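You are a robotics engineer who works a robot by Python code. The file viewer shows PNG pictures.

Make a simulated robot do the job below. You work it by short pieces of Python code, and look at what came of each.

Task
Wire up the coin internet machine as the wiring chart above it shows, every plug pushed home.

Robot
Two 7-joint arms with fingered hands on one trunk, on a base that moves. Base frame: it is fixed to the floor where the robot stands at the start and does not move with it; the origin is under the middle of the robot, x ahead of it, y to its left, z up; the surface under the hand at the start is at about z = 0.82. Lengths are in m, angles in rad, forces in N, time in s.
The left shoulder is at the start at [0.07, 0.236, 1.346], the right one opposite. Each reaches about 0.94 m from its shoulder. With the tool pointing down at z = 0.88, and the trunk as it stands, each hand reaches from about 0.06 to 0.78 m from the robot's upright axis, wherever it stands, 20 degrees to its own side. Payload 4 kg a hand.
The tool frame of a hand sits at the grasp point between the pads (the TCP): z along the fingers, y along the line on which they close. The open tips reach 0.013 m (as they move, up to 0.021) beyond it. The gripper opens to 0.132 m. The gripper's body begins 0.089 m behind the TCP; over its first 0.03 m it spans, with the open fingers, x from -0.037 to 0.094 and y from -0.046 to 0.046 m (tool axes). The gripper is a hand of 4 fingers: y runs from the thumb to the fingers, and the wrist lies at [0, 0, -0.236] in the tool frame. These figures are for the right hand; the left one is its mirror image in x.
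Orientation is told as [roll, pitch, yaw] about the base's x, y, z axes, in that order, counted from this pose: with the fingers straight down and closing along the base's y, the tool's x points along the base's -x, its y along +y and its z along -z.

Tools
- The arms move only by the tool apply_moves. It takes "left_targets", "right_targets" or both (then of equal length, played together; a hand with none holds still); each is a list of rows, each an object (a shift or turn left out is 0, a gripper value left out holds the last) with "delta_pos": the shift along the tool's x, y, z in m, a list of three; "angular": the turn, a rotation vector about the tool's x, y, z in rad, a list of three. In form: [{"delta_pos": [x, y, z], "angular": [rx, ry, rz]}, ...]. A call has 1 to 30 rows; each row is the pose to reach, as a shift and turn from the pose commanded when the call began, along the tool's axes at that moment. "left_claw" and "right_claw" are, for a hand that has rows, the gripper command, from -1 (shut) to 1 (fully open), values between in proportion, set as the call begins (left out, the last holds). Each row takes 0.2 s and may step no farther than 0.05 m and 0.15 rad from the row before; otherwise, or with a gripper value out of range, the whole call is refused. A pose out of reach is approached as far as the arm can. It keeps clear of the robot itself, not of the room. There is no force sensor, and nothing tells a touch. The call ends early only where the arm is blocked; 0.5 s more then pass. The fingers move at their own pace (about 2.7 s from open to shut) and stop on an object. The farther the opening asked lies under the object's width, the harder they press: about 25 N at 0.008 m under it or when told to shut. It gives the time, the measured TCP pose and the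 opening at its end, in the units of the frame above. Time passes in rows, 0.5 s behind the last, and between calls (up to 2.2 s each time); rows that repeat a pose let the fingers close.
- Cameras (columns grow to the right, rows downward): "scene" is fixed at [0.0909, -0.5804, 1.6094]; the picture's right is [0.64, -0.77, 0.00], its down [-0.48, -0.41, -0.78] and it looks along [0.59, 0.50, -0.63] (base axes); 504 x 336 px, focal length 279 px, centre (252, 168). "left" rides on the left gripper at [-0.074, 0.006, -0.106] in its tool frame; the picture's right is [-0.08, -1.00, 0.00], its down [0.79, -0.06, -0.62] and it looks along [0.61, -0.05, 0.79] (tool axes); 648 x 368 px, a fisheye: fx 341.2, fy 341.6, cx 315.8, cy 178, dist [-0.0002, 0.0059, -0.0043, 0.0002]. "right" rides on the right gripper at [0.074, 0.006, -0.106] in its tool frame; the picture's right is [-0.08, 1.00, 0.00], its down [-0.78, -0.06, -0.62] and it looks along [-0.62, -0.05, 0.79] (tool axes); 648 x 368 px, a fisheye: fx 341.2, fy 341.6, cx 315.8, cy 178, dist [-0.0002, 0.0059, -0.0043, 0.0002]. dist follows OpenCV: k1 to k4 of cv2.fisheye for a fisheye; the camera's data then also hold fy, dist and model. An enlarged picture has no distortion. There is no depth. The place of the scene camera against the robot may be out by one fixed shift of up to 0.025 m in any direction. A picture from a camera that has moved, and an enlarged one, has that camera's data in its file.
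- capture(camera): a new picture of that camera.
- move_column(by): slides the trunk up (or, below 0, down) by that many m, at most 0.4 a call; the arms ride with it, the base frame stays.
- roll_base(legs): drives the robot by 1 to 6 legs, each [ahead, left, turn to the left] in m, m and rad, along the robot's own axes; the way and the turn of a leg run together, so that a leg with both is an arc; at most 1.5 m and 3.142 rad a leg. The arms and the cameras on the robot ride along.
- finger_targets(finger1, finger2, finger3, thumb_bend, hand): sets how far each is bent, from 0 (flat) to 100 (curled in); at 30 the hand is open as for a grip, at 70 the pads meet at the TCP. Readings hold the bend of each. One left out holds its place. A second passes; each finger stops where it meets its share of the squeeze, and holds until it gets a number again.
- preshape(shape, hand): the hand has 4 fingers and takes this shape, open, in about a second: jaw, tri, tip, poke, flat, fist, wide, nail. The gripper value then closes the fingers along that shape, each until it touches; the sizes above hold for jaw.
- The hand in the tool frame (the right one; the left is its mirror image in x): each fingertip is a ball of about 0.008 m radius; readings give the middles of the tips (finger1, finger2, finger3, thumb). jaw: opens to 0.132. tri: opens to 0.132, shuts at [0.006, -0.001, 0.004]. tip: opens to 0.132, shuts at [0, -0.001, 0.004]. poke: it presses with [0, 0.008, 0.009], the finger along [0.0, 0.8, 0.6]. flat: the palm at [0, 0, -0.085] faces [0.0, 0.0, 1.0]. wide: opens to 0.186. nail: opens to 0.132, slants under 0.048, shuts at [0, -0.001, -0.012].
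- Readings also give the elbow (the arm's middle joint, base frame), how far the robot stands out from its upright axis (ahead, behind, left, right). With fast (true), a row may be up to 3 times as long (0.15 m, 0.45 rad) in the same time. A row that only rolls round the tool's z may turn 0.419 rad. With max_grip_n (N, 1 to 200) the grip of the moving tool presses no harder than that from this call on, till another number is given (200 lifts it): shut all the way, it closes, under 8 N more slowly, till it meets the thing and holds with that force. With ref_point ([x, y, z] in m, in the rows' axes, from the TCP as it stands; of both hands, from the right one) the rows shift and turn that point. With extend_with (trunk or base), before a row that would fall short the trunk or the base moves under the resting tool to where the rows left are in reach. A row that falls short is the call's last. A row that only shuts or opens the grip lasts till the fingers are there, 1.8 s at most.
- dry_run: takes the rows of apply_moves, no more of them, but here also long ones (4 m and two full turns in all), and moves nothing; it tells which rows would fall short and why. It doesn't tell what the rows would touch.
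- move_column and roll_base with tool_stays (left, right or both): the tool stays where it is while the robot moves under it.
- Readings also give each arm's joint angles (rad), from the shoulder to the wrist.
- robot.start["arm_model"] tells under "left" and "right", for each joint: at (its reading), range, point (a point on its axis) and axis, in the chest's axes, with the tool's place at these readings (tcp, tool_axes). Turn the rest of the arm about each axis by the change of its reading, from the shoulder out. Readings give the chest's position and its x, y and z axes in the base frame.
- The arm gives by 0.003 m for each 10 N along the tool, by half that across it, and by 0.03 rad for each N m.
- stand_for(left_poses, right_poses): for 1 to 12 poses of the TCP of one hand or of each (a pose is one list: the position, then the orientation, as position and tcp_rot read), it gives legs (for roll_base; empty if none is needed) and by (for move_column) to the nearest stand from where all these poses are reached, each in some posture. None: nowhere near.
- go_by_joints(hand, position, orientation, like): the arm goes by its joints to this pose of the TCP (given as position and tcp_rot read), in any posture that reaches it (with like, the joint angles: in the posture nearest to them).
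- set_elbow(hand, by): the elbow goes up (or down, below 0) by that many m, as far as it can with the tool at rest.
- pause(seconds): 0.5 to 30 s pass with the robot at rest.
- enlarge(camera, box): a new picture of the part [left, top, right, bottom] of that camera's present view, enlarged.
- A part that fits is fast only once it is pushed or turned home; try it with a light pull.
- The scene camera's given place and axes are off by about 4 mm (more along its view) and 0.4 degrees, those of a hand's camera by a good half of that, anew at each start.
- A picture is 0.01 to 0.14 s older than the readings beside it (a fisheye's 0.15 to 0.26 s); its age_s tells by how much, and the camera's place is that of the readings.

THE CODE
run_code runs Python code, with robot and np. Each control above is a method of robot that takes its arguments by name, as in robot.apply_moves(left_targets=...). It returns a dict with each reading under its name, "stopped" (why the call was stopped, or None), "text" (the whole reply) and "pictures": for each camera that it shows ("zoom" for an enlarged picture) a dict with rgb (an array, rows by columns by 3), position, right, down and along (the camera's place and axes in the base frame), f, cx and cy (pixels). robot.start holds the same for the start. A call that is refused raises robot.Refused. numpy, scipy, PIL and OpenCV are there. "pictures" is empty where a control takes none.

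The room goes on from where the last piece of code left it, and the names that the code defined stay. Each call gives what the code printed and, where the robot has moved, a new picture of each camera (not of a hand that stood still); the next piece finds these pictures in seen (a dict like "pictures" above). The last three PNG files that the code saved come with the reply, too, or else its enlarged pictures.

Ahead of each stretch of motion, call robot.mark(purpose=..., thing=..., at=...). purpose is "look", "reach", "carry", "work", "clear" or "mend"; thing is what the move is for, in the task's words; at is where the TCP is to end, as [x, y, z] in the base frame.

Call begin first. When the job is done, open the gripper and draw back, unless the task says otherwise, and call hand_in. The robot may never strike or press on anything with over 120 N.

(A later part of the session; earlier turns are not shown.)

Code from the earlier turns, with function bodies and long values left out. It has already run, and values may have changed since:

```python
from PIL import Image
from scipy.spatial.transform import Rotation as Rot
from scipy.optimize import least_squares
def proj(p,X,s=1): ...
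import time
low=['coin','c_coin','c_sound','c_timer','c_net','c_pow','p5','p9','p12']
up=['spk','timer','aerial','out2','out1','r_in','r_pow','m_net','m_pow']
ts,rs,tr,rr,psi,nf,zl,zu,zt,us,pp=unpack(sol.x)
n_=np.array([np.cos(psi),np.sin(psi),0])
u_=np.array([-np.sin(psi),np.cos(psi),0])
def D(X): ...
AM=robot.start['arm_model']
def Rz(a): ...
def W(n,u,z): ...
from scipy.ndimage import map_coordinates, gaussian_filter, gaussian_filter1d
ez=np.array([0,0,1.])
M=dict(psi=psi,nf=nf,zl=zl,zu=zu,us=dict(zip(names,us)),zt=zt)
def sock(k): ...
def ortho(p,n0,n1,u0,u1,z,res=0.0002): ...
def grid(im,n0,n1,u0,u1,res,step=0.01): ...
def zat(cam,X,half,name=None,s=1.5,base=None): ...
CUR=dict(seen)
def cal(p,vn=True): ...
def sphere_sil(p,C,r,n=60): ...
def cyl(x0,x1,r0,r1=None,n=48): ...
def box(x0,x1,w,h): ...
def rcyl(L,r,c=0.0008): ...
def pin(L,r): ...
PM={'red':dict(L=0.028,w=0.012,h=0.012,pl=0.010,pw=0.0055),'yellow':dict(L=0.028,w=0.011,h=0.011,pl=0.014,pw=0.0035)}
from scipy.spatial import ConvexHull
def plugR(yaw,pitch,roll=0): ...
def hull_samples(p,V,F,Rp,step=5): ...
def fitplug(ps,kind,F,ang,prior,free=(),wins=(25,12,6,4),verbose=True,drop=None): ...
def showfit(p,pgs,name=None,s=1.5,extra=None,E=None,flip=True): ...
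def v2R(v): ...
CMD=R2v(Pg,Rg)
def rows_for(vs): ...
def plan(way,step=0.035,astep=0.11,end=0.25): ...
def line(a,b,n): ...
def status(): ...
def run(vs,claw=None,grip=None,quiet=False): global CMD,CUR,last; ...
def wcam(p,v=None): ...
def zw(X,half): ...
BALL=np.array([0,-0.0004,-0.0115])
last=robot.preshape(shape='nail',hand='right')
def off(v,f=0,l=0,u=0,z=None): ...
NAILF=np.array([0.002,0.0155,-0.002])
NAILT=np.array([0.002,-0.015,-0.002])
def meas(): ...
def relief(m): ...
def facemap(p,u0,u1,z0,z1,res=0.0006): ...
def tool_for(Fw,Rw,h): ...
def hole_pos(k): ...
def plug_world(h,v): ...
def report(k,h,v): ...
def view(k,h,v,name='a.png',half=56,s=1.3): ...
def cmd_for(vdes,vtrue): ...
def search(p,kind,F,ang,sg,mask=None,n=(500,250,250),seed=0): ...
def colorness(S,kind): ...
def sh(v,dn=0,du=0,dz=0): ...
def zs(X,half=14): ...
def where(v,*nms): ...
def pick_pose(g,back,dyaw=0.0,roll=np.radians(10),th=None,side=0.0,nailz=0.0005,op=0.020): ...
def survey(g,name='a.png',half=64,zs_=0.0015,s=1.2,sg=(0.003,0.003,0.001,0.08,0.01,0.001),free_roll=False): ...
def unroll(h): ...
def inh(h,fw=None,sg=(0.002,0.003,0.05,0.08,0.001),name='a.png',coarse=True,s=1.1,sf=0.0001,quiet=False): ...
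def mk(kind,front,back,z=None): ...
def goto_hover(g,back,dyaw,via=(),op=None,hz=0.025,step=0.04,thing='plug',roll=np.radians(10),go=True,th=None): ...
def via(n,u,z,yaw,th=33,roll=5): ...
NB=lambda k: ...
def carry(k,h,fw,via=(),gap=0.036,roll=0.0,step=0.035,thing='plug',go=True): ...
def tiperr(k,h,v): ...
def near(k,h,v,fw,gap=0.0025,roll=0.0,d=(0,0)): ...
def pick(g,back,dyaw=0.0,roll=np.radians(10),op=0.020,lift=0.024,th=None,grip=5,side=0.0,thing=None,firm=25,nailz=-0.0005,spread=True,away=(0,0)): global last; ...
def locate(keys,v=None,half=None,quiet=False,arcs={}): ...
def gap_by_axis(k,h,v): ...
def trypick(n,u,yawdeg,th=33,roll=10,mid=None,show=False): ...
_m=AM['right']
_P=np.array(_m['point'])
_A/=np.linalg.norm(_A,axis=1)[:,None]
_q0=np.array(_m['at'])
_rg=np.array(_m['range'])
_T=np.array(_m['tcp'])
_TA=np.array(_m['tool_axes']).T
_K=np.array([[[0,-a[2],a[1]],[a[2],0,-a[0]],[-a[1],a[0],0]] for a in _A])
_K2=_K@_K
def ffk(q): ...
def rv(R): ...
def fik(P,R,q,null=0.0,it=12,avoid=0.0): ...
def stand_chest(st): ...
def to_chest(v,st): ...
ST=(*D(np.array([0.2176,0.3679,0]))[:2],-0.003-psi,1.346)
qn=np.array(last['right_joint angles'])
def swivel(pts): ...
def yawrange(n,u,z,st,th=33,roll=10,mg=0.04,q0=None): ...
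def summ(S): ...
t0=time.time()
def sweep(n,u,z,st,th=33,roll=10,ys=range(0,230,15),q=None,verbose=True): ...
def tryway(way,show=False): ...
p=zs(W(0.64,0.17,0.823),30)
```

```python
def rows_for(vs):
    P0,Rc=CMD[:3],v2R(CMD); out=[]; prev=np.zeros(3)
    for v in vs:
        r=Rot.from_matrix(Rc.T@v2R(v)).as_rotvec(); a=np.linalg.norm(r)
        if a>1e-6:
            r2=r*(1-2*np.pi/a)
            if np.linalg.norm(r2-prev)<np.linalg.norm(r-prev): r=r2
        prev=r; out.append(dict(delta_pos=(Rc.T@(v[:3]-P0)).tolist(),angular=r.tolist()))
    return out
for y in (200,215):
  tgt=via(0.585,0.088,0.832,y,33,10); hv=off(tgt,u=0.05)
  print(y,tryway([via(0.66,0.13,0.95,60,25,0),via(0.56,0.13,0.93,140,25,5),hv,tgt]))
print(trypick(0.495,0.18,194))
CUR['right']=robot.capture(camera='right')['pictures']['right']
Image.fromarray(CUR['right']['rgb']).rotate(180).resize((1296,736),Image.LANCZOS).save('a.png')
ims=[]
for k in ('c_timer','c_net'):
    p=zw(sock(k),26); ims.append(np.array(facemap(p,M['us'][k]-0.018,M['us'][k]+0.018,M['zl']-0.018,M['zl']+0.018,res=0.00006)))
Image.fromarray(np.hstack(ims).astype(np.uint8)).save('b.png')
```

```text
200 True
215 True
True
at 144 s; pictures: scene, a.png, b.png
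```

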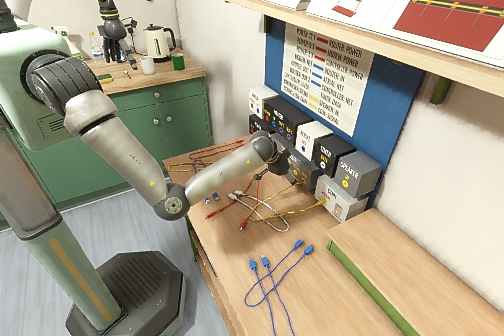

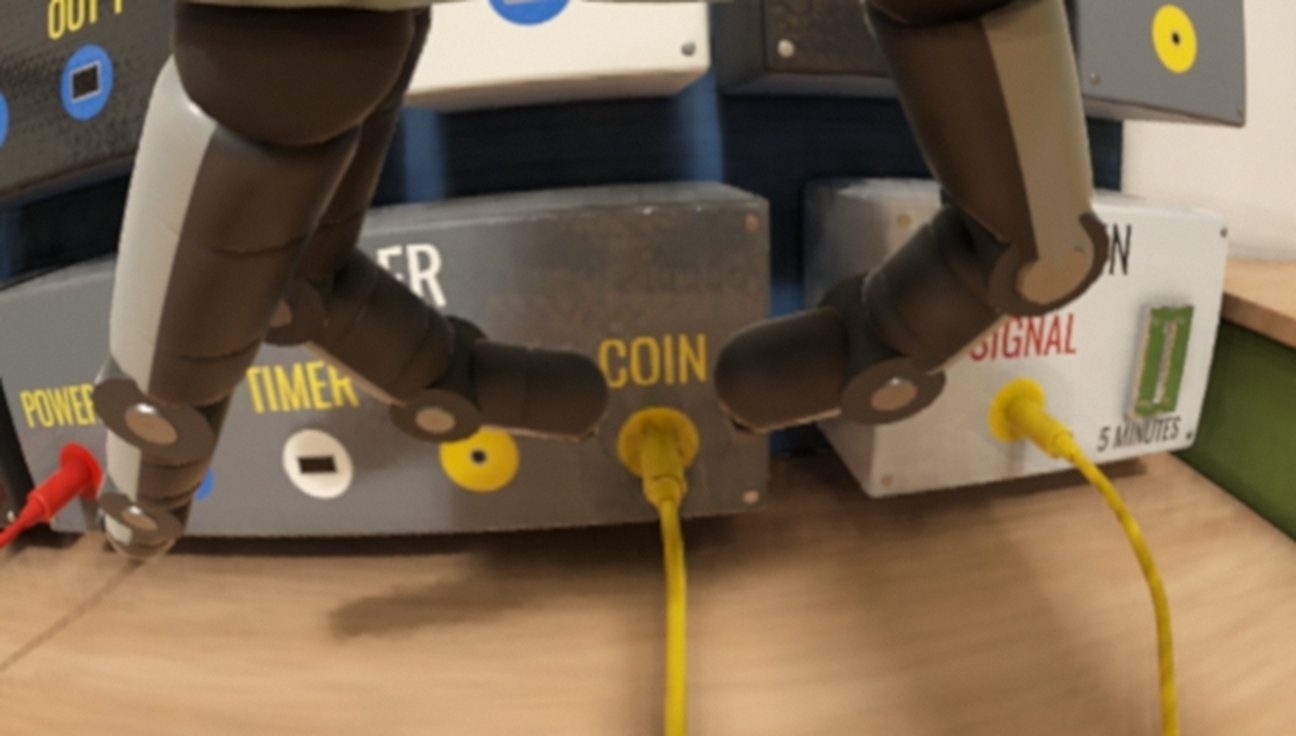

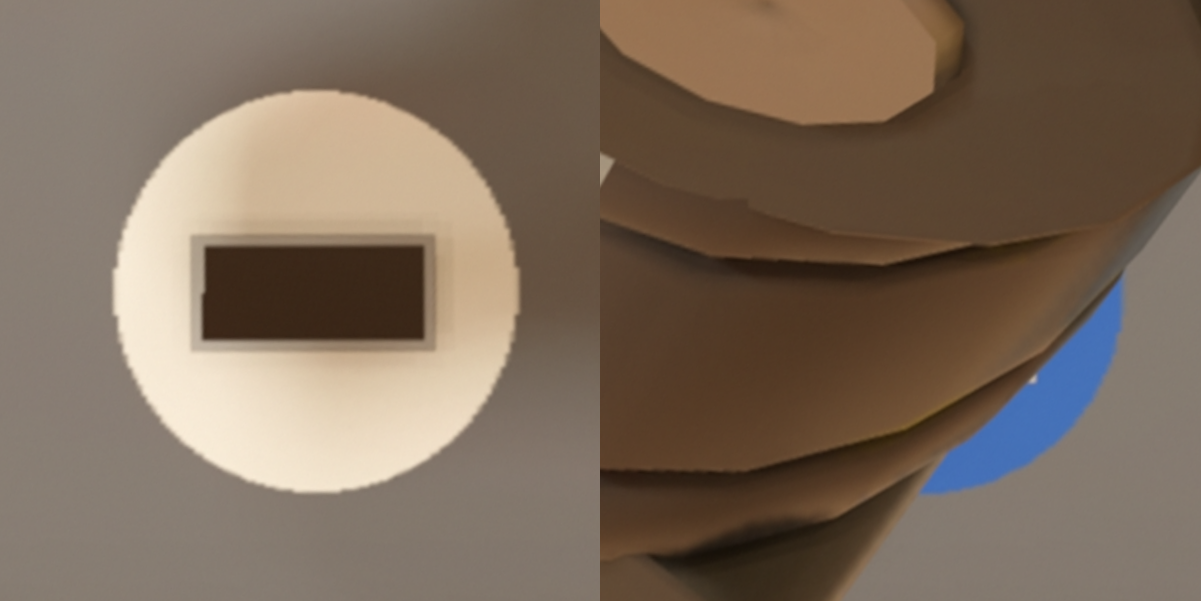

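```python
p=zs(W(0.62,0.225,0.824),12)
im=ortho(p,0.57,0.68,0.17,0.28,0.826,res=0.00014)
grid(im,0.57,0.68,0.17,0.28,0.00014).save('b.png')
gs=[]
for fr,bk in(((0.622,0.247),(0.637,0.222)),((0.596,0.243),(0.605,0.216))):
    g=mk('white',fr,bk); F,ang=search(p,'white',g['F'],g['ang'],[0.003,0.003,0.0005,0.1,0.05,0.05])
    gs.append(fitplug([p],'white',F,ang,[0.005,0.005,0.0007,0.2,0.1,0.1],free=('L','w','h'),wins=(8,6,4)))
showfit(p,gs,'a.png',2,flip=False)
```

```text
white F [0.6254 0.2449 0.8232] yaw,pitch,roll deg [125.4   -3.52   0.73] {'L': np.float64(27.11), 'w': np.float64(16.69), 'h': np.float64(9.36)} sd [0.58 0.61 0.69] [2.71 2.93 4.01] n [51] cost 1.2
white F [0.5973 0.2395 0.824 ] yaw,pitch,roll deg [111.44  -3.51   0.77] {'L': np.float64(27.29), 'w': np.float64(16.55), 'h': np.float64(9.44)} sd [0.55 0.65 0.69] [2.39 3.14 3.18] n [50] cost 0.6
at 144 s; pictures: b.png, a.png
```

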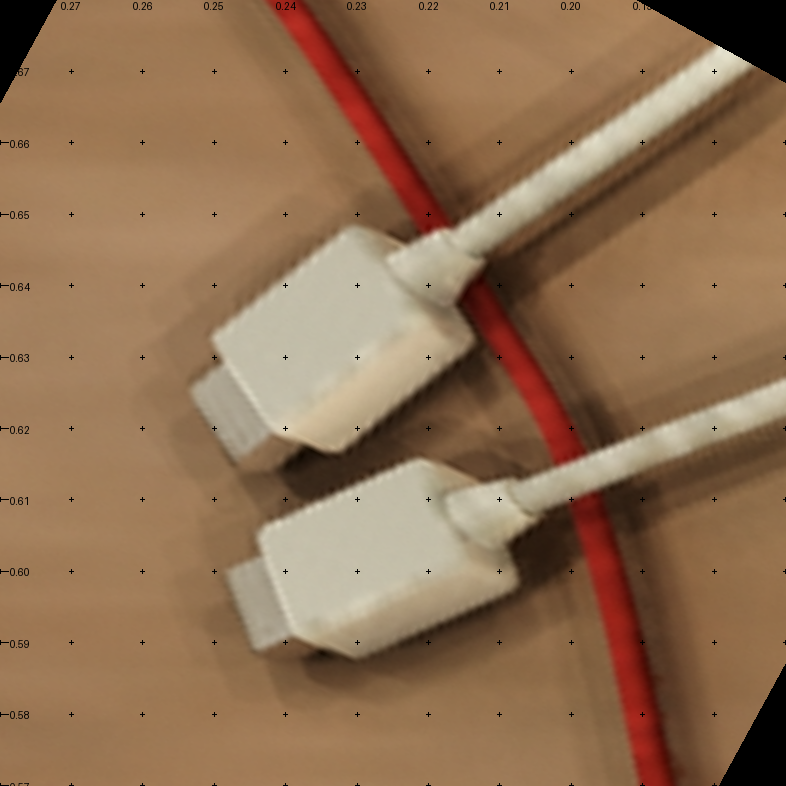

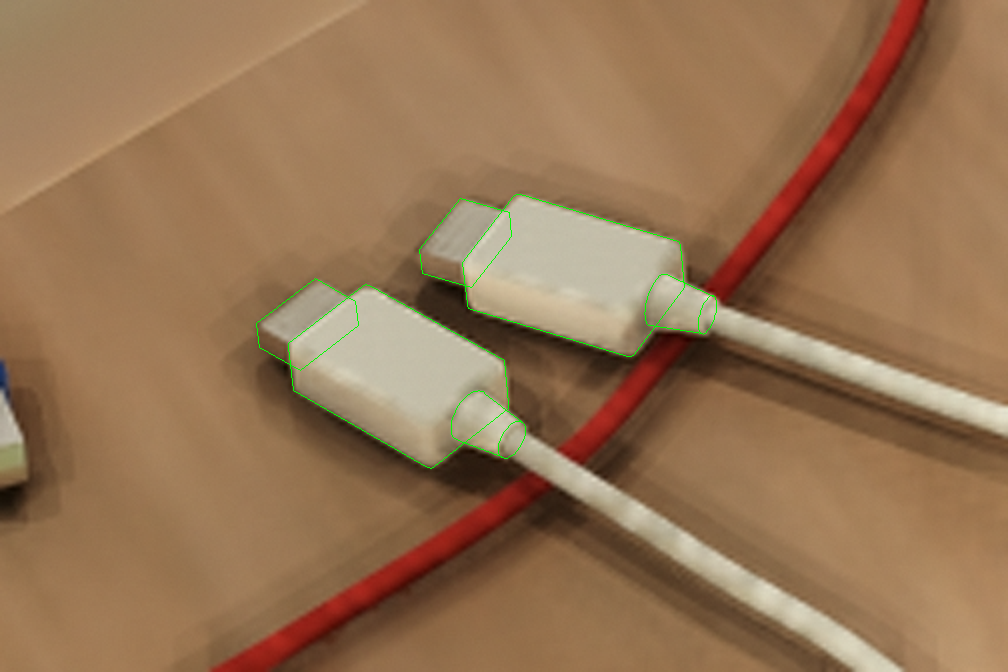

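```python
print(NAILF,NAILT)
gw1,gw2=gs
v=meas(); B=v[:3]+v2R(v)@BALL
p=zw(B,72); im=Image.fromarray(p['rgb']); print(im.size)
R=v2R(v); tips=np.array(last['right_fingertips'])@R.T+v[:3]
ex=[sphere_sil(p,tips[1],0.008),sphere_sil(p,tips[3],0.0092)]
showfit(p,[],'a.png',1.6,extra=ex)
p2=zs(B,10); Image.fromarray(p2['rgb']).resize((1008,672),Image.LANCZOS).save('b.png')
```

```text
[ 0.002   0.0155 -0.002 ] [ 0.002 -0.015 -0.002]
(648, 648)
at 144 s; pictures: a.png, b.png
```

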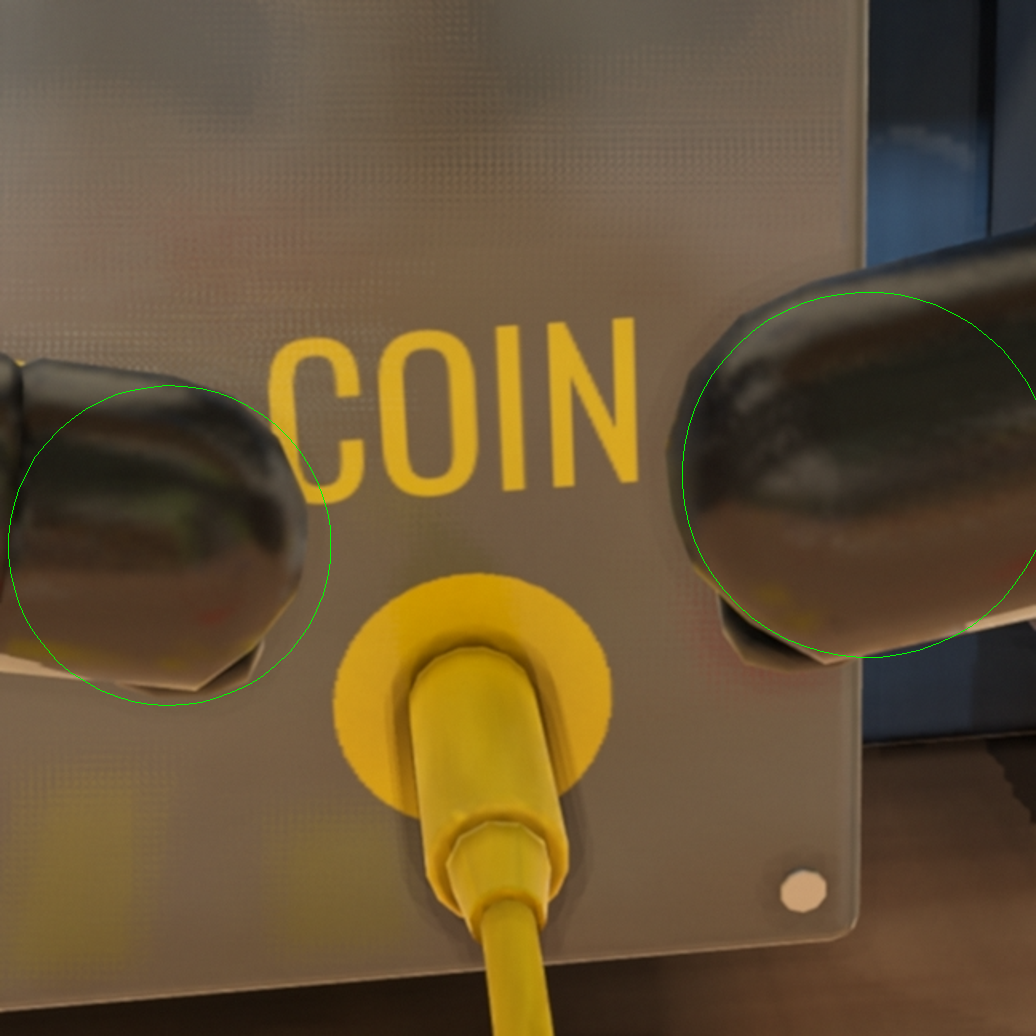

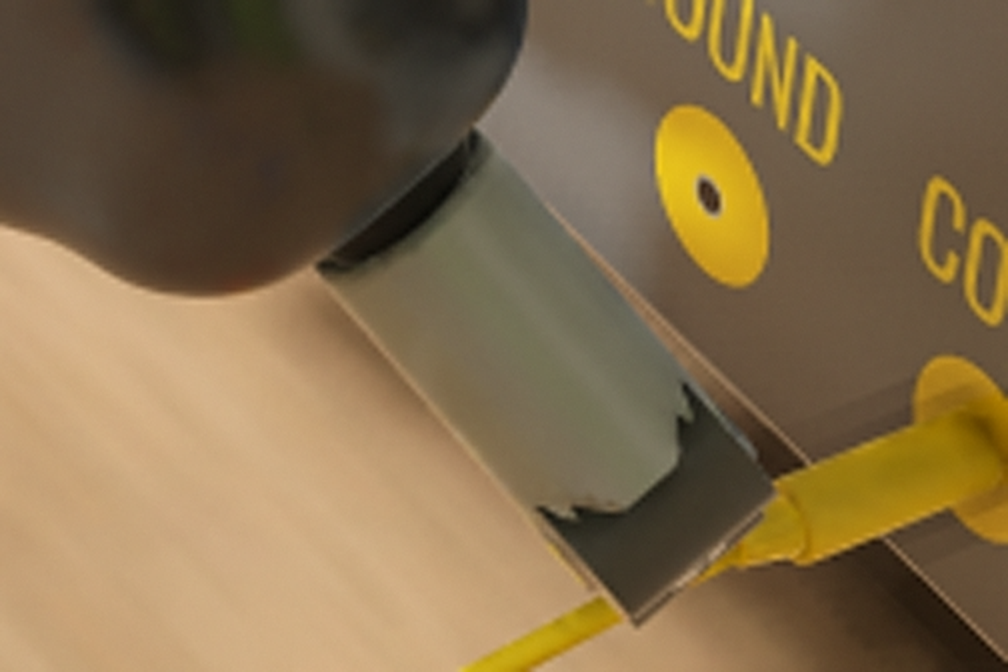

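```python
PM['white'].update(L=0.0272,w=0.0166,h=0.0093)
RW=np.radians(6)
g=dict(gw1); g['m']=dict(PM['white'])
ok=goto_hover(g,0.0275,0,via=[via(0.725,0.16,0.925,35,33,3)],op=0.0225,thing='white cable, first plug',roll=RW)
if ok:
    g=survey(g,sg=(0.003,0.003,0.001,0.08,0.04,0.03))
```

```text
clear mm [('f1tip', 'desk', 3.4), ('tdip', 'desk', 5.7), ('f2dip', 'desk', 13.3), ('f1dip', 'desk', 14.0)]
t 150.0 stopped None TCP [0.6363 0.225  0.8478] err mm [-1.6 -1.2 -0.9] rot err [ 0.002 -0.004  0.001] grip 0.0205 q [ 1.1   0.98 -1.55  1.08 -1.31  0.5  -1.74]
white F [0.6249 0.2422 0.8245] yaw,pitch,roll deg [124.13  -5.6    0.57] {} sd [0.12 0.37 0.19] [0.23 0.32 0.67] n [87] cost 3.8
 from balls [ 26.8   1.6 -33.3] yaw rel -1.3
at 150 s; pictures: scene, right, a.png
```

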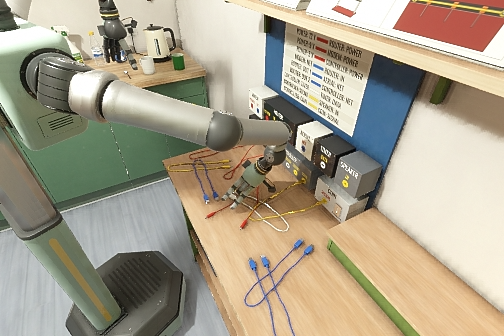

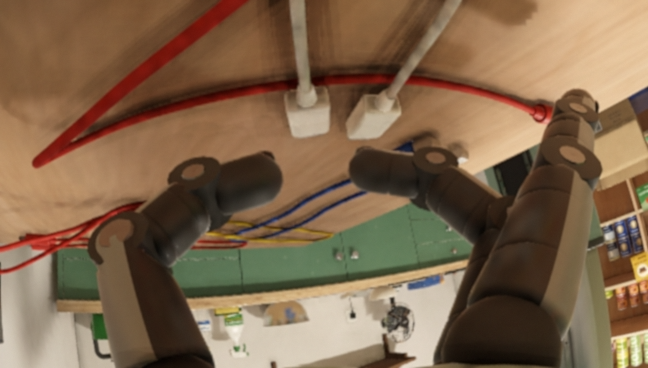

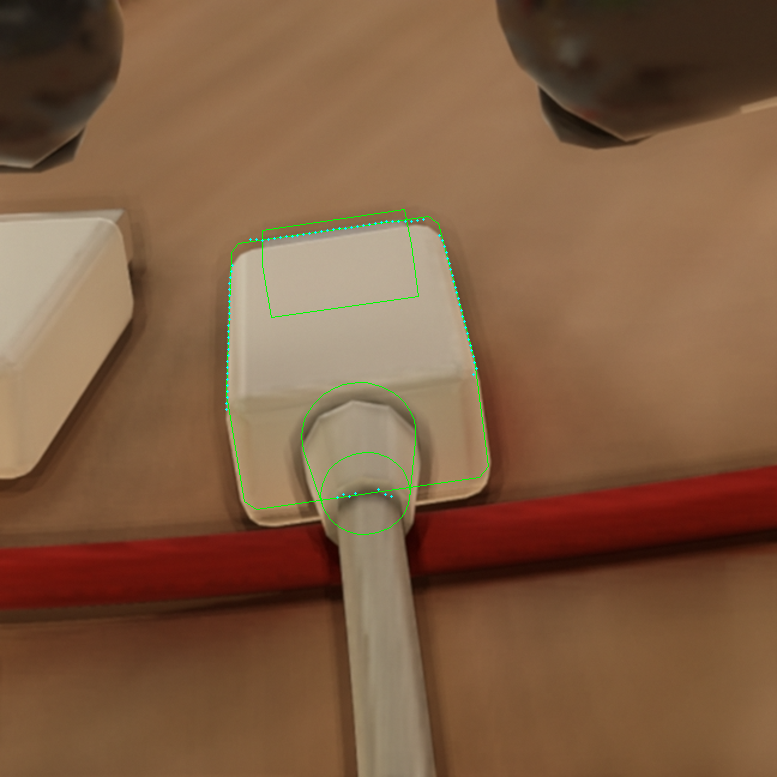

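```python
v=meas(); v[:3]=(v[:3]+CMD[:3])/2; v[3:]=(v[3:]+CMD[3:])/2
pS=wcam(zat('right',g['F']-g['R'][:,0]*0.02,40,base=wcam(CUR['right'],v)),v); vS=v
showfit(pS,[],'a.png',1.6)
```

```text
at 150 s; pictures: a.png
```

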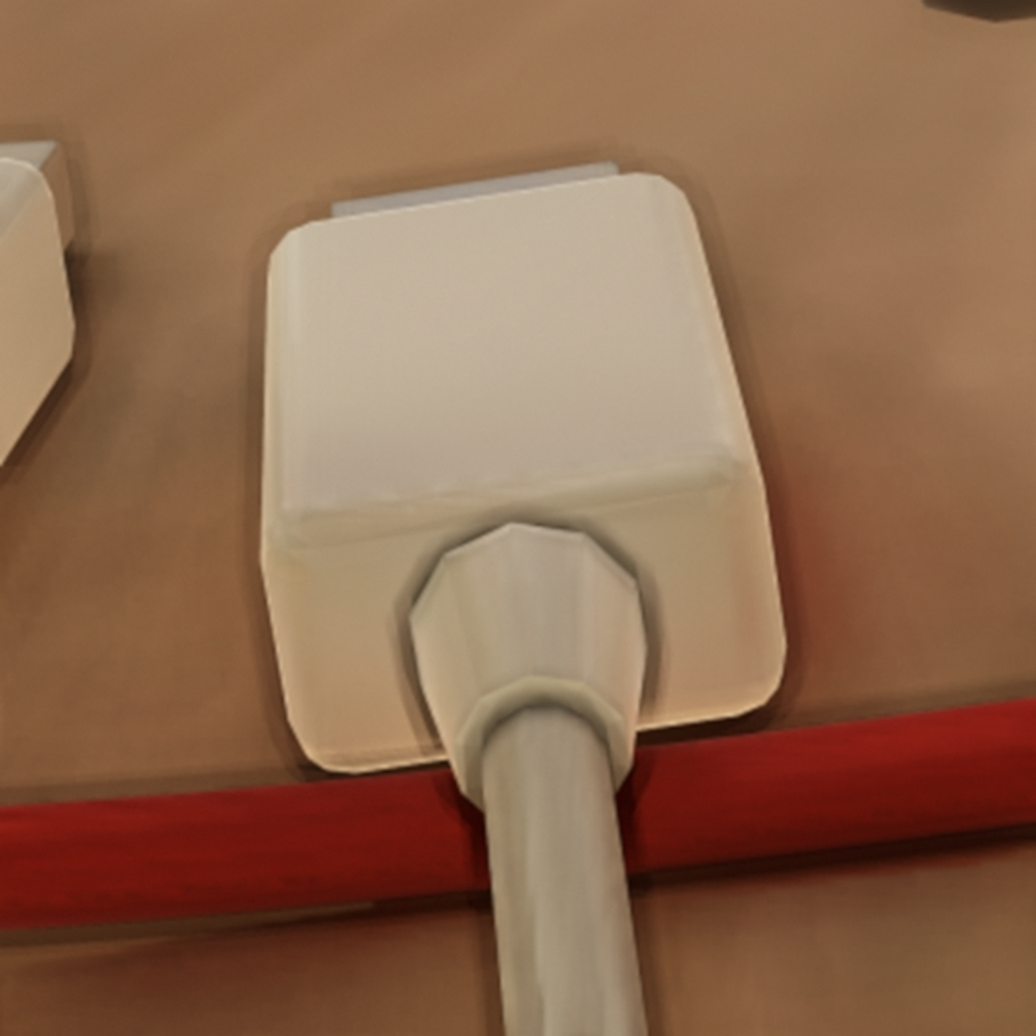

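```python
_dirs=[np.array([np.cos(a)*np.cos(b),np.sin(a)*np.cos(b),np.sin(b)]) for b in (0,np.pi/6,np.pi/3) for a in (0,np.pi/6,np.pi/3,np.pi/2)]+[np.array([0,0,1.0])]
_SG=np.array([[x,y,z] for x in(-1,1) for y in(-1,1) for z in(-1,1)],float); _DD=np.array(_dirs)
def rbox(L,w,h,c=0.0015):
    return (np.array([-L/2,0,0])+_SG[:,None,:]*(np.array([L/2-c,w/2-c,h/2-c])+c*_DD[None])).reshape(-1,3)
def parts(kind,m=None):
    m=m or PM[kind]
    if kind in('red','yellow'): return [rcyl(m['L'],m['w']/2),pin(m['pl'],m['pw']/2)]
    return [rbox(m['L'],m['w'],m['h'],m.get('c',0.0015)),box(0,m['pl'],m['pw'],m['ph'])]
_colorness0=colorness
def colorness(S,kind):
    if kind!='white': return _colorness0(S,kind)
    r,g,b=S[...,0],S[...,1],S[...,2]; return np.clip((g/(r+1)-0.76)/0.08,0,1)*np.clip(g/110,0,1)
def inhull(uv,P,margin=0):
    eq=ConvexHull(P).equations; return (uv@eq[:,:2].T+eq[:,2]).max(1)<margin
def allparts(kind,m): 
    b,t=parts(kind,m); return [b,relief(m),t]
def edges2(p,kind,m,F,Rp,win,drop=None):
    Vs=allparts(kind,m); UV=[proj(p,V@Rp.T+F) for V in Vs]; im=np.sqrt(p['rgb'].astype(float)+8)*12; out=[]
    cord=proj(p,cyl(-m['L']-m['rl'],-m['L']-m['rl']-0.012,0.0022,0.003)@Rp.T+F)
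    behind=(np.array(p['position'])-F)@Rp[:,0]<0; base=0
    for i,V in enumerate(Vs):
        hs=hull_samples(p,V,F,Rp); a=hs[:,0].astype(int); b=hs[:,1].astype(int); t=hs[:,2:3]; nr=hs[:,3:5]
        uv=UV[i][a]*(1-t)+UV[i][b]*t; tg=np.c_[-nr[:,1],nr[:,0]]
        if behind: hid=[inhull(uv,UV[1],4)|inhull(uv,cord,4),inhull(uv,cord,3),inhull(uv,UV[0],3)][i]
        else: hid=[inhull(uv,UV[2],3),inhull(uv,UV[0],3)|inhull(uv,cord,3),np.zeros(len(uv),bool)][i]
        ss=np.arange(-win-4,win+4.01,0.5); S=0
        for dt in (-3,-1.5,0,1.5,3):
            Q=uv[:,None,:]+nr[:,None,:]*ss[None,:,None]+tg[:,None,:]*dt
            S=S+np.stack([map_coordinates(im[...,c],[Q[...,1],Q[...,0]],order=1,cval=np.nan) for c in range(3)],-1)/5
        good=~np.isnan(S).any((1,2))&~hid; S=np.nan_to_num(S)
        G=np.linalg.norm(gaussian_filter1d(S,1.5,axis=1,order=1),axis=2)
        ismax=np.zeros_like(G,bool); ismax[:,8:-8]=((G[:,1:-1]>=G[:,:-2])&(G[:,1:-1]>=G[:,2:]))[:,7:-7]
        score=np.where(ismax&(G>0.7),np.sqrt(G),0)*np.exp(-0.5*(ss/win)**2*2)
        j=score.argmax(1); ok=good&(score.max(1)>0.5); ii=np.arange(len(j)); jj=np.clip(j,1,len(ss)-2)
        den=G[ii,jj-1]-2*G[ii,jj]+G[ii,jj+1]; sub=np.clip(0.5*(G[ii,jj-1]-G[ii,jj+1])/np.where(np.abs(den)>1e-9,den,1),-0.5,0.5)*0.5
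        E=uv+nr*(ss[j]+sub)[:,None]
        if drop is not None: ok&=~drop(E)
        out.append((a[ok]+base,b[ok]+base,t[ok],nr[ok],E[ok],np.full(ok.sum(),[1,0.5,0.7][i]))); base+=len(V)
    return tuple(np.concatenate(x) for x in zip(*out))
_fitplug0=fitplug
def fit2(ps,kind,F,ang,prior,free=(),wins=(12,8,6,4),verbose=True,drop=None,fs=0.001):
    m=dict(PM[kind]); m.setdefault('c',0.0015); x0=np.r_[F,ang,[m[k] for k in free]]; x=x0.copy(); sg=np.r_[prior,[fs]*len(free)]
    for win in wins:
        m.update(zip(free,x[6:])); ED=[edges2(p,kind,m,x[:3],plugR(*x[3:6]),win,drop) for p in ps]
        def f(x):
            mm=dict(m); mm.update(zip(free,x[6:])); Vw=np.vstack(allparts(kind,mm))@plugR(*x[3:6]).T+x[:3]; out=[]
            for p,(a,b,t,nr,E,w) in zip(ps,ED):
                uvs=proj(p,Vw); r=((uvs[a]*(1-t)+uvs[b]*t-E)*nr).sum(1)/max(1.0,win/4)
                out.append(np.sign(r)*np.sqrt(np.log1p(r**2))*0.5*w)
            return np.concatenate(out+[(x-x0)/sg])
        s=least_squares(f,x,x_scale=np.r_[[0.001]*3,[0.03]*3,[0.001]*len(free)]); x=s.x
    m.update(zip(free,x[6:])); sd=np.sqrt(np.diag(np.linalg.inv(s.jac.T@s.jac)))
    if verbose: print(kind,'F',D(x[:3]),'yaw,pitch,roll deg',np.degrees(x[3:6]-[psi,0,0]).round(2),{k:round(float(m[k])*1000,2) for k in free},'sd',(sd[:3]*1000).round(2),np.degrees(sd[3:6]).round(2),'n',[len(e[0]) for e in ED],'cost',round(s.cost,1))
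    return dict(kind=kind,F=x[:3],ang=x[3:6],R=plugR(*x[3:6]),m=m,E=[e[4] for e in ED])
def fitplug(ps,kind,*a,**k): return (fit2 if kind in('blue','white') else _fitplug0)(ps,kind,*a,**k)
PM['white']['c']=0.0015
F,ang=search(pS,'white',g['F'],g['ang'],(0.002,0.002,0.001,0.05,0.04,0.03))
g=fit2([pS],'white',F,ang,[0.003,0.003,0.001,0.1,0.1,0.05],wins=(20,14,8))
g=fit2([pS],'white',g['F'],g['ang'],[0.003,0.003,0.001,0.1,0.1,0.05],free=('h','L','c','r0','r1','rl','pw','pl'),wins=(14,8,6,4),fs=0.0007)
showfit(pS,[g],'a.png',1.6,E=g['E'][0])
```

```text
white F [0.6271 0.2391 0.826 ] yaw,pitch,roll deg [124.11  -4.17   0.11] {} sd [0.08 0.25 0.13] [0.15 0.16 0.37] n [345] cost 6.5
white F [0.6273 0.2387 0.826 ] yaw,pitch,roll deg [124.13  -5.06   0.09] {'h': 9.86, 'L': 27.48, 'c': 2.0, 'r0': 3.75, 'r1': 2.77, 'rl': 7.91, 'pw': 11.73, 'pl': 6.86} sd [0.08 0.33 0.19] [0.07 0.4  0.17] n [341] cost 5.2
at 150 s; pictures: a.png
```

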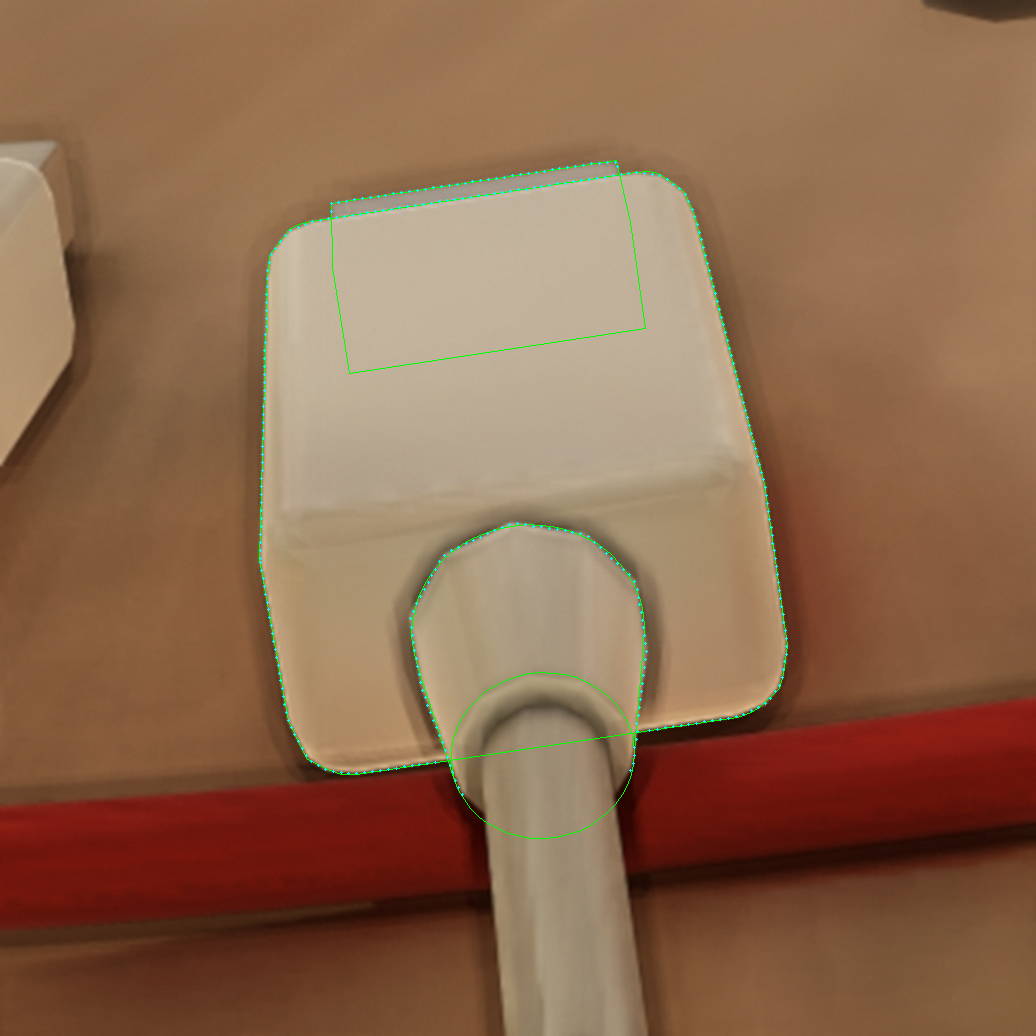

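```python
PM['white'].update(L=0.028,w=0.017,h=0.010,c=0.002,r0=0.0038,r1=0.0028,pl=0.007,pw=0.012)
g=fit2([pS],'white',g['F']+g['R'][:,0]*0.002-ez*0.001,g['ang'],[0.003,0.003,0.002,0.1,0.1,0.05],wins=(14,8,6,4))
gW=g
p=cal(zat('scene',W(0.61,0.23,0.824),10,base=cal(CUR['scene'])))
try:
    gg=[fit2([p],'white',x['F'],x['ang'],[0.003,0.003,0.0005,0.1,0.1,0.05],free=('pl',),wins=(8,6,4)) for x in (gw1,gw2)]
    showfit(p,gg,'a.png',2,flip=False)
except Exception as e: print(e)
gp=pick_pose(gW,0.028,0,RW,nailz=-0.0005,op=0.0225); where(gp,'ttip','f2tip','f1tip','cam')
```

```text
white F [0.6255 0.2413 0.8244] yaw,pitch,roll deg [124.12  -4.79   0.09] {} sd [0.04 0.13 0.07] [0.07 0.08 0.18] n [342] cost 4.5
white F [0.6252 0.2452 0.8233] yaw,pitch,roll deg [125.08  -3.09   1.14] {'pl': 6.78} sd [0.44 0.43 0.49] [1.58 1.68 1.8 ] n [86] cost 6.5
white F [0.5974 0.2392 0.824 ] yaw,pitch,roll deg [110.21  -5.12  -0.63] {'pl': 7.04} sd [0.4  0.56 0.49] [1.08 1.36 1.95] n [75] cost 2.0
{'ttip': [0.659, 0.229, 0.831], 'f2tip': [0.627, 0.208, 0.834], 'f1tip': [0.569, 0.145, 0.83], 'cam': [0.708, 0.118, 0.873]}
at 150 s; pictures: a.png
```

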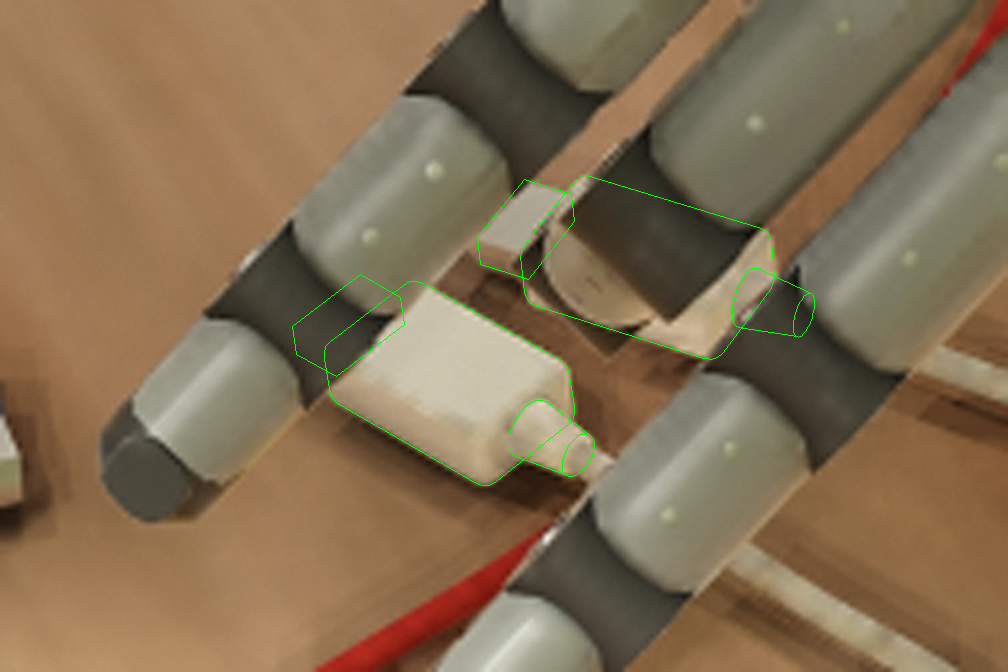

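```python
h=pick(gW,0.0275,0,roll=RW,op=0.0215,lift=0.014,firm=None,spread=False,thing='white cable, first plug')
h=inh(h,None,sg=(0.002,0.003,0.08,0.12,0.08),sf=0.003)
B=CMD[:3]+v2R(CMD)@BALL
p2=zs(B,10); Image.fromarray(p2['rgb']).resize((1008,672),Image.LANCZOS).save('b.png')
```

```text
clear mm [('f1tip', 'desk', 2.5), ('tdip', 'desk', 4.8), ('f2dip', 'desk', 12.4)]
 down err [-0.3  0.7  1. ] shut err [-0.4  0.   3. ] grip 0.0122 [8.0, 72.0, 13.0, 55.0]
 firm 0.0119 [[-0.0007, 0.0131, -0.0107], [-0.0002, -0.0173, -0.013]]
t 155.5 stopped None TCP [0.6372 0.2227 0.8439] err mm [-0.4  0.3 -0.4] rot err [0.006 0.    0.002] grip 0.0119 q [ 1.13  0.99 -1.62  1.09 -1.27  0.54 -1.72]
[[0.0233, 0.0911, -0.0028], [-0.0007, 0.0131, -0.0107], [-0.0228, 0.0899, -0.0023], [-0.0002, -0.0173, -0.013]] [12.0, 72.0, 13.0, 55.0]
 in hand from balls (fwd,left,up) mm [28.05  1.61 -6.9 ] yaw,pitch,roll [ 3.16 -2.06  1.82] n 176
at 156 s; pictures: scene, right, a.png, b.png
```

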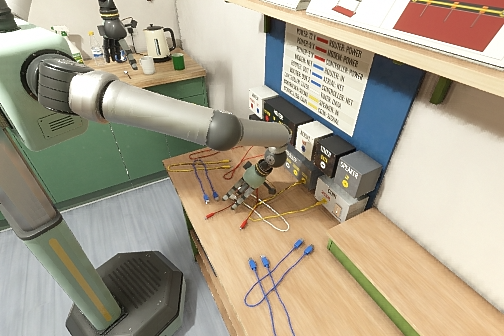

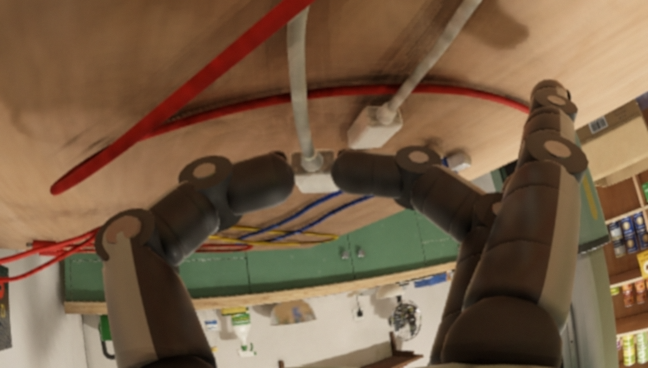

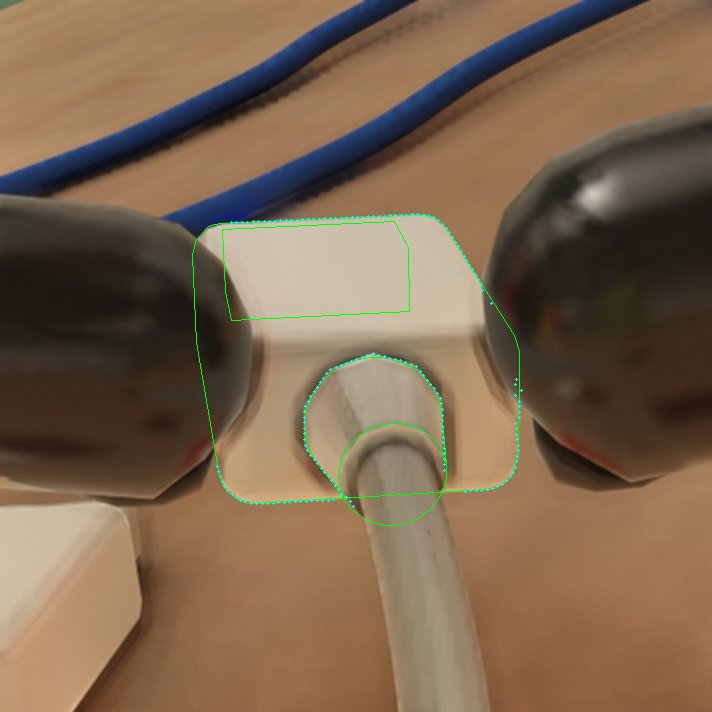

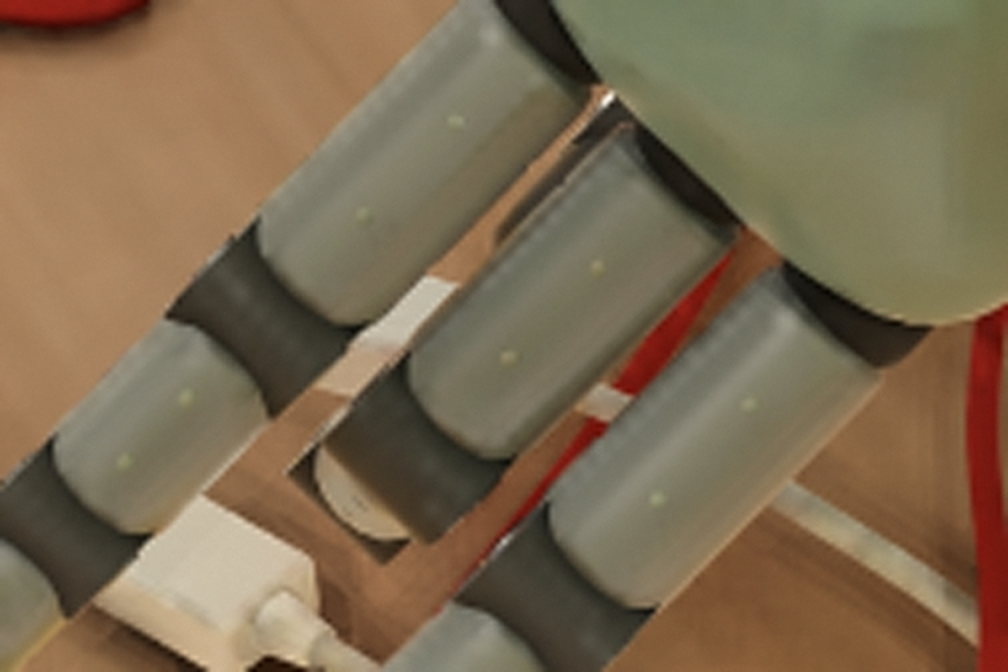

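```python
w2=sh(off(CMD,u=0.014),0.004,0.004)
run(line(CMD,w2,4)+[w2],claw=-1,grip=25,quiet=True); print(last['right_grip_width'],last['right_fingertips'][1::2])
last=robot.finger_targets(hand='right',finger1=0,finger3=0); CUR['right']=robot.capture(camera='right')['pictures']['right']; status()
print(last['right_fingertips'],last['right_bend'])
h=inh(h,None,sg=(0.002,0.003,0.08,0.12,0.08),sf=0.003)
```

```text
0.0099 [[-0.0007, 0.0131, -0.0107], [0.0003, -0.0162, -0.0127]]
t 157.9 stopped None TCP [0.6401 0.2251 0.8583] err mm [-1.5 -1.2  0. ] rot err [0.006 0.    0.002] grip 0.1064 q [ 1.15  1.   -1.61  1.12 -1.29  0.53 -1.7 ]
[[0.0229, 0.1026, -0.0136], [-0.0007, 0.0131, -0.0107], [-0.0238, 0.1028, -0.013], [0.0003, -0.0162, -0.0127]] [0.0, 72.0, 1.0, 56.0]
 in hand from balls (fwd,left,up) mm [28.31  1.07 -7.12] yaw,pitch,roll [ 1.51 -2.02  1.24] n 162
at 158 s; pictures: scene, right, a.png
```

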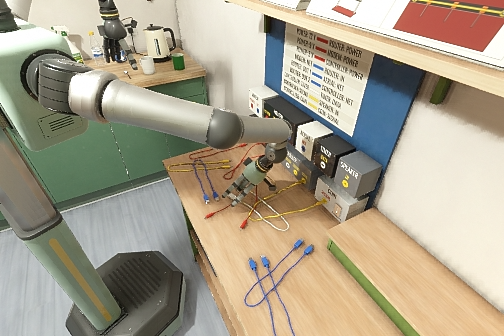

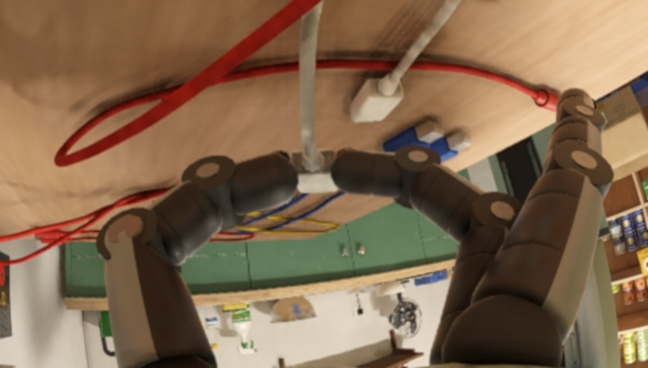

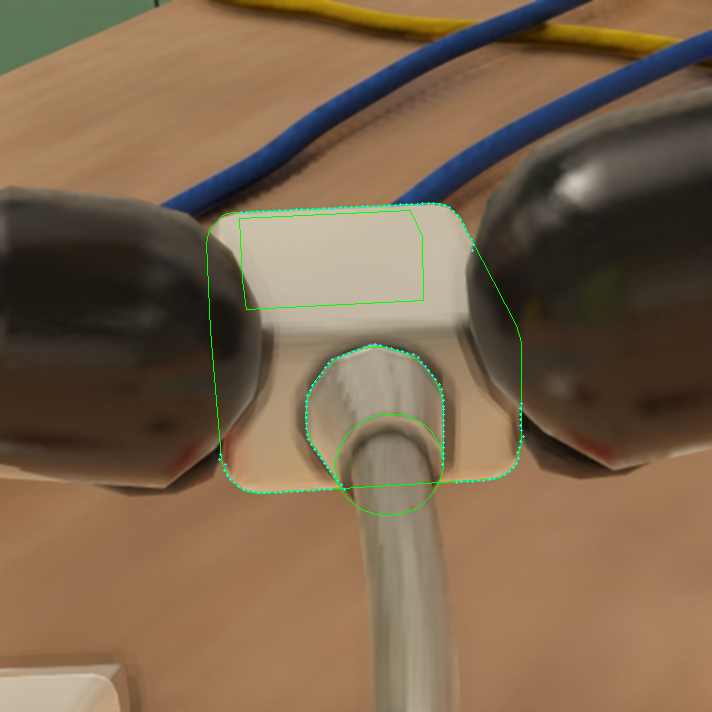

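```python
k='c_timer'; FWW=0.0285
def check(k,h,fw,sf=0.0001,half=60,s=1.2,sg=None):
    rect=h['kind'] in('blue','white')
    sg=sg or (0.002,0.003,0.06,0.08,0.04 if rect else 0.001)
    h=inh(h,fw,name=None,sf=sf if not(rect and fw is None) else max(sf,0.0015),sg=sg)
    v=locate(NB(k)); report(k,h,v); view(k,h,v,half=half,s=s)
    R=v2R(v); print(' f3 front - face mm',((D(v[:3]+R@np.array(last['right_fingertips'][2]))-[M['nf']-0.008,0,0])*1000).round(1))
    return h,v
h,v=carry(k,h,None,via=[via(0.68,0.25,0.915,80,33,4),via(0.765,0.245,0.91,20,34,0)],gap=0.026,thing='white plug to controller TIMER')
```

```text
clear mm [('f3tip', 'CTRL', 24.8), ('f3dip', 'CTRL', 32.5), ('f1tip', 'desk', 35.7)]
t 163.7 stopped None TCP [0.8195 0.2392 0.8678] err mm [-0.9  1.5 -1.7] rot err [-0.001 -0.007  0.   ] grip 0.1066 q [ 0.86  1.05 -1.25  1.56 -0.68 -0.72  0.5 ]
 in hand from balls (fwd,left,up) mm [28.67  1.1  -7.6 ] yaw,pitch,roll [ 1.9  -1.53  2.25] n 165
Traceback (most recent call last):
  File "code104", line 9, in <module>
    h,v=carry(k,h,None,via=[via(0.68,0.25,0.915,80,33,4),via(0.765,0.245,0.91,20,34,0)],gap=0.026,thing='white plug to controller TIMER')
        ~~~~~^^^^^^^^^^^^^^^^^^^^^^^^^^^^^^^^^^^^^^^^^^^^^^^^^^^^^^^^^^^^^^^^^^^^^^^^^^^^^^^^^^^^^^^^^^^^^^^^^^^^^^^^^^^^^^^^^^^^^^^^^^^^
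  File "code77", line 12, in carry
    return check(k,h,fw)
  File "code104", line 6, in check
    v=locate(NB(k)); report(k,h,v); view(k,h,v,half=half,s=s)
             ~~^^^
  File "code77", line 2, in <lambda>
    NB=lambda k:[j for j in names if abs(M['us'][j]-M['us'][k])<0.2]
                                         ~~~~~~~^^^
KeyError: 'mk'
at 164 s; pictures: scene, right, 517_zoom.png
```

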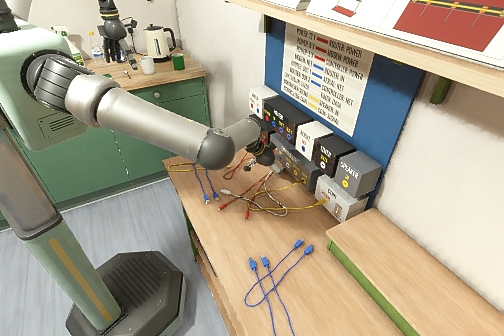

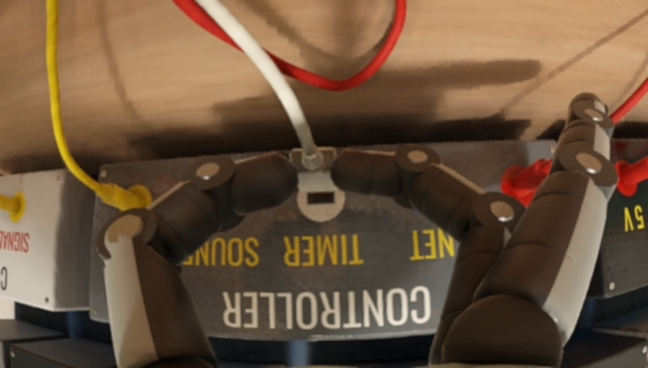

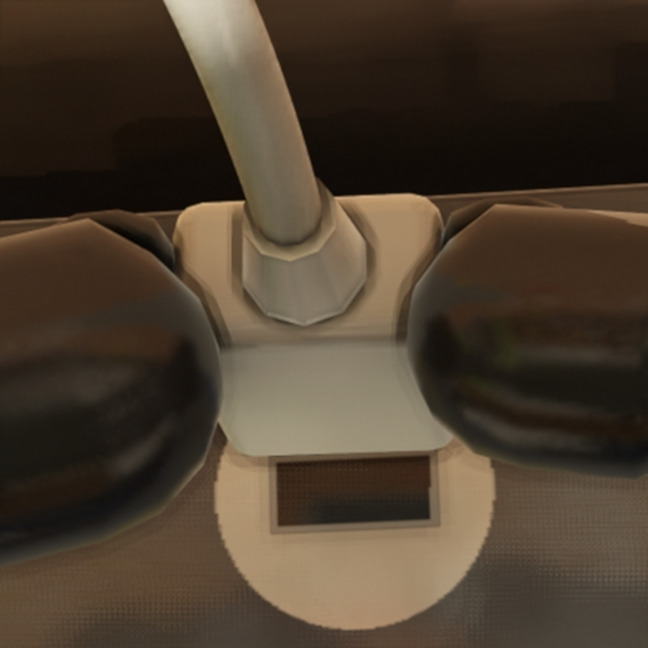

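```python
print(low,up)
names=list(M['us'].keys()); print(names)
h,v=check(k,h,None)
```

```text
['coin', 'c_coin', 'c_sound', 'c_timer', 'c_net', 'c_pow', 'p5', 'p9', 'p12'] ['spk', 'timer', 'aerial', 'out2', 'out1', 'r_in', 'r_pow', 'm_net', 'm_pow']
['coin', 'c_coin', 'c_sound', 'c_timer', 'c_net', 'c_pow', 'p5', 'p9', 'p12', 'spk', 'timer', 'aerial', 'out2', 'out1', 'r_in', 'r_pow', 'm_net', 'm_pow']
 in hand from balls (fwd,left,up) mm [28.62  1.11 -7.58] yaw,pitch,roll [ 1.91 -1.55  2.25] n 164
 rings [('c_coin', 47, 12.13), ('c_timer', 74, 12.1), ('c_pow', 53, 12.06)] cost 0.31 true - CMD [-1.22  1.28 -0.72]
 tip - hole (n,u,z) mm [-19.91   1.18  -0.91] yaw,pitch,roll [0.4  0.85 1.08]
 f3 front - face mm [-27.4 343.4 891.3]
at 164 s; pictures: a.png
```

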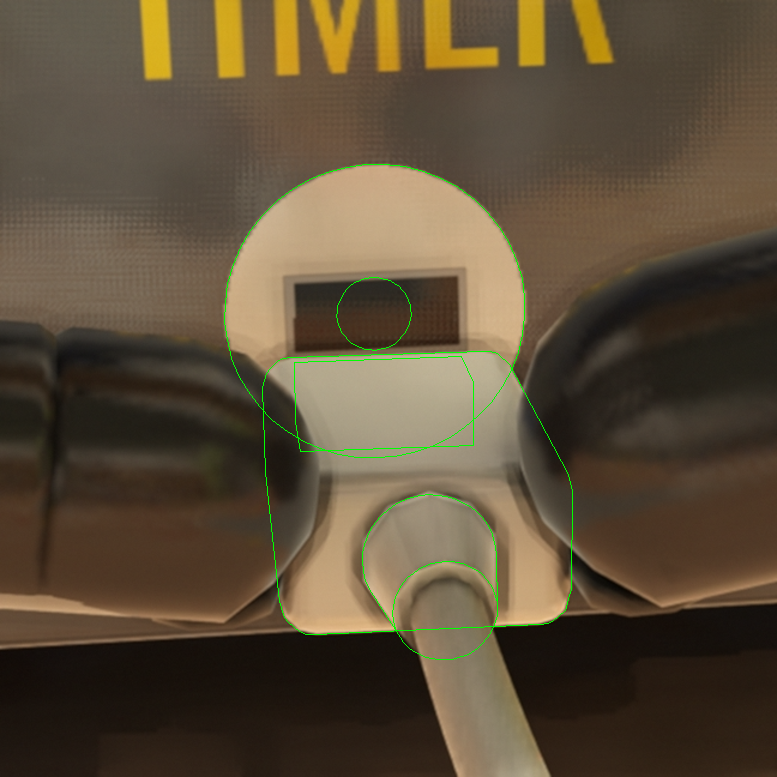

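```python
YB=np.radians(0.7)
def aim(k,h,v,tipgap,roll=None,d=(0,0),keep=False):
    g=plug_world(h,v); e=Rot.from_matrix(g['R']).as_euler('ZYX')
    Rw=g['R'] if keep else plugR(psi+YB,0,e[2] if roll is None else roll)
    tip=hole_pos(k)-n_*tipgap+u_*d[0]+ez*d[1]
    return cmd_for(tool_for(tip-Rw[:,0]*h['m']['pl'],Rw,h),v)
h,v=near(k,h,v,None,gap=0.002)
```

```text
t 165.4 stopped None TCP [0.8376 0.2377 0.8705] err mm [-0.7  1.4 -0.3] rot err [ 0.008 -0.002 -0.004] grip 0.1066 q [ 0.89  1.01 -1.24  1.47 -0.73 -0.7   0.47]
 in hand from balls (fwd,left,up) mm [28.64  1.12 -7.75] yaw,pitch,roll [ 1.96 -1.89  2.32] n 164
 rings [('c_coin', 88, 12.03), ('c_timer', 57, 12.2), ('c_pow', 65, 12.17)] cost 1.0 true - CMD [-1.22  0.56  0.1 ]
 tip - hole (n,u,z) mm [-1.96 -0.88  0.39] yaw,pitch,roll [ 0.43 -0.77  0.26]
 f3 front - face mm [ -9.  341.6 891.5]
at 165 s; pictures: scene, right, a.png
```

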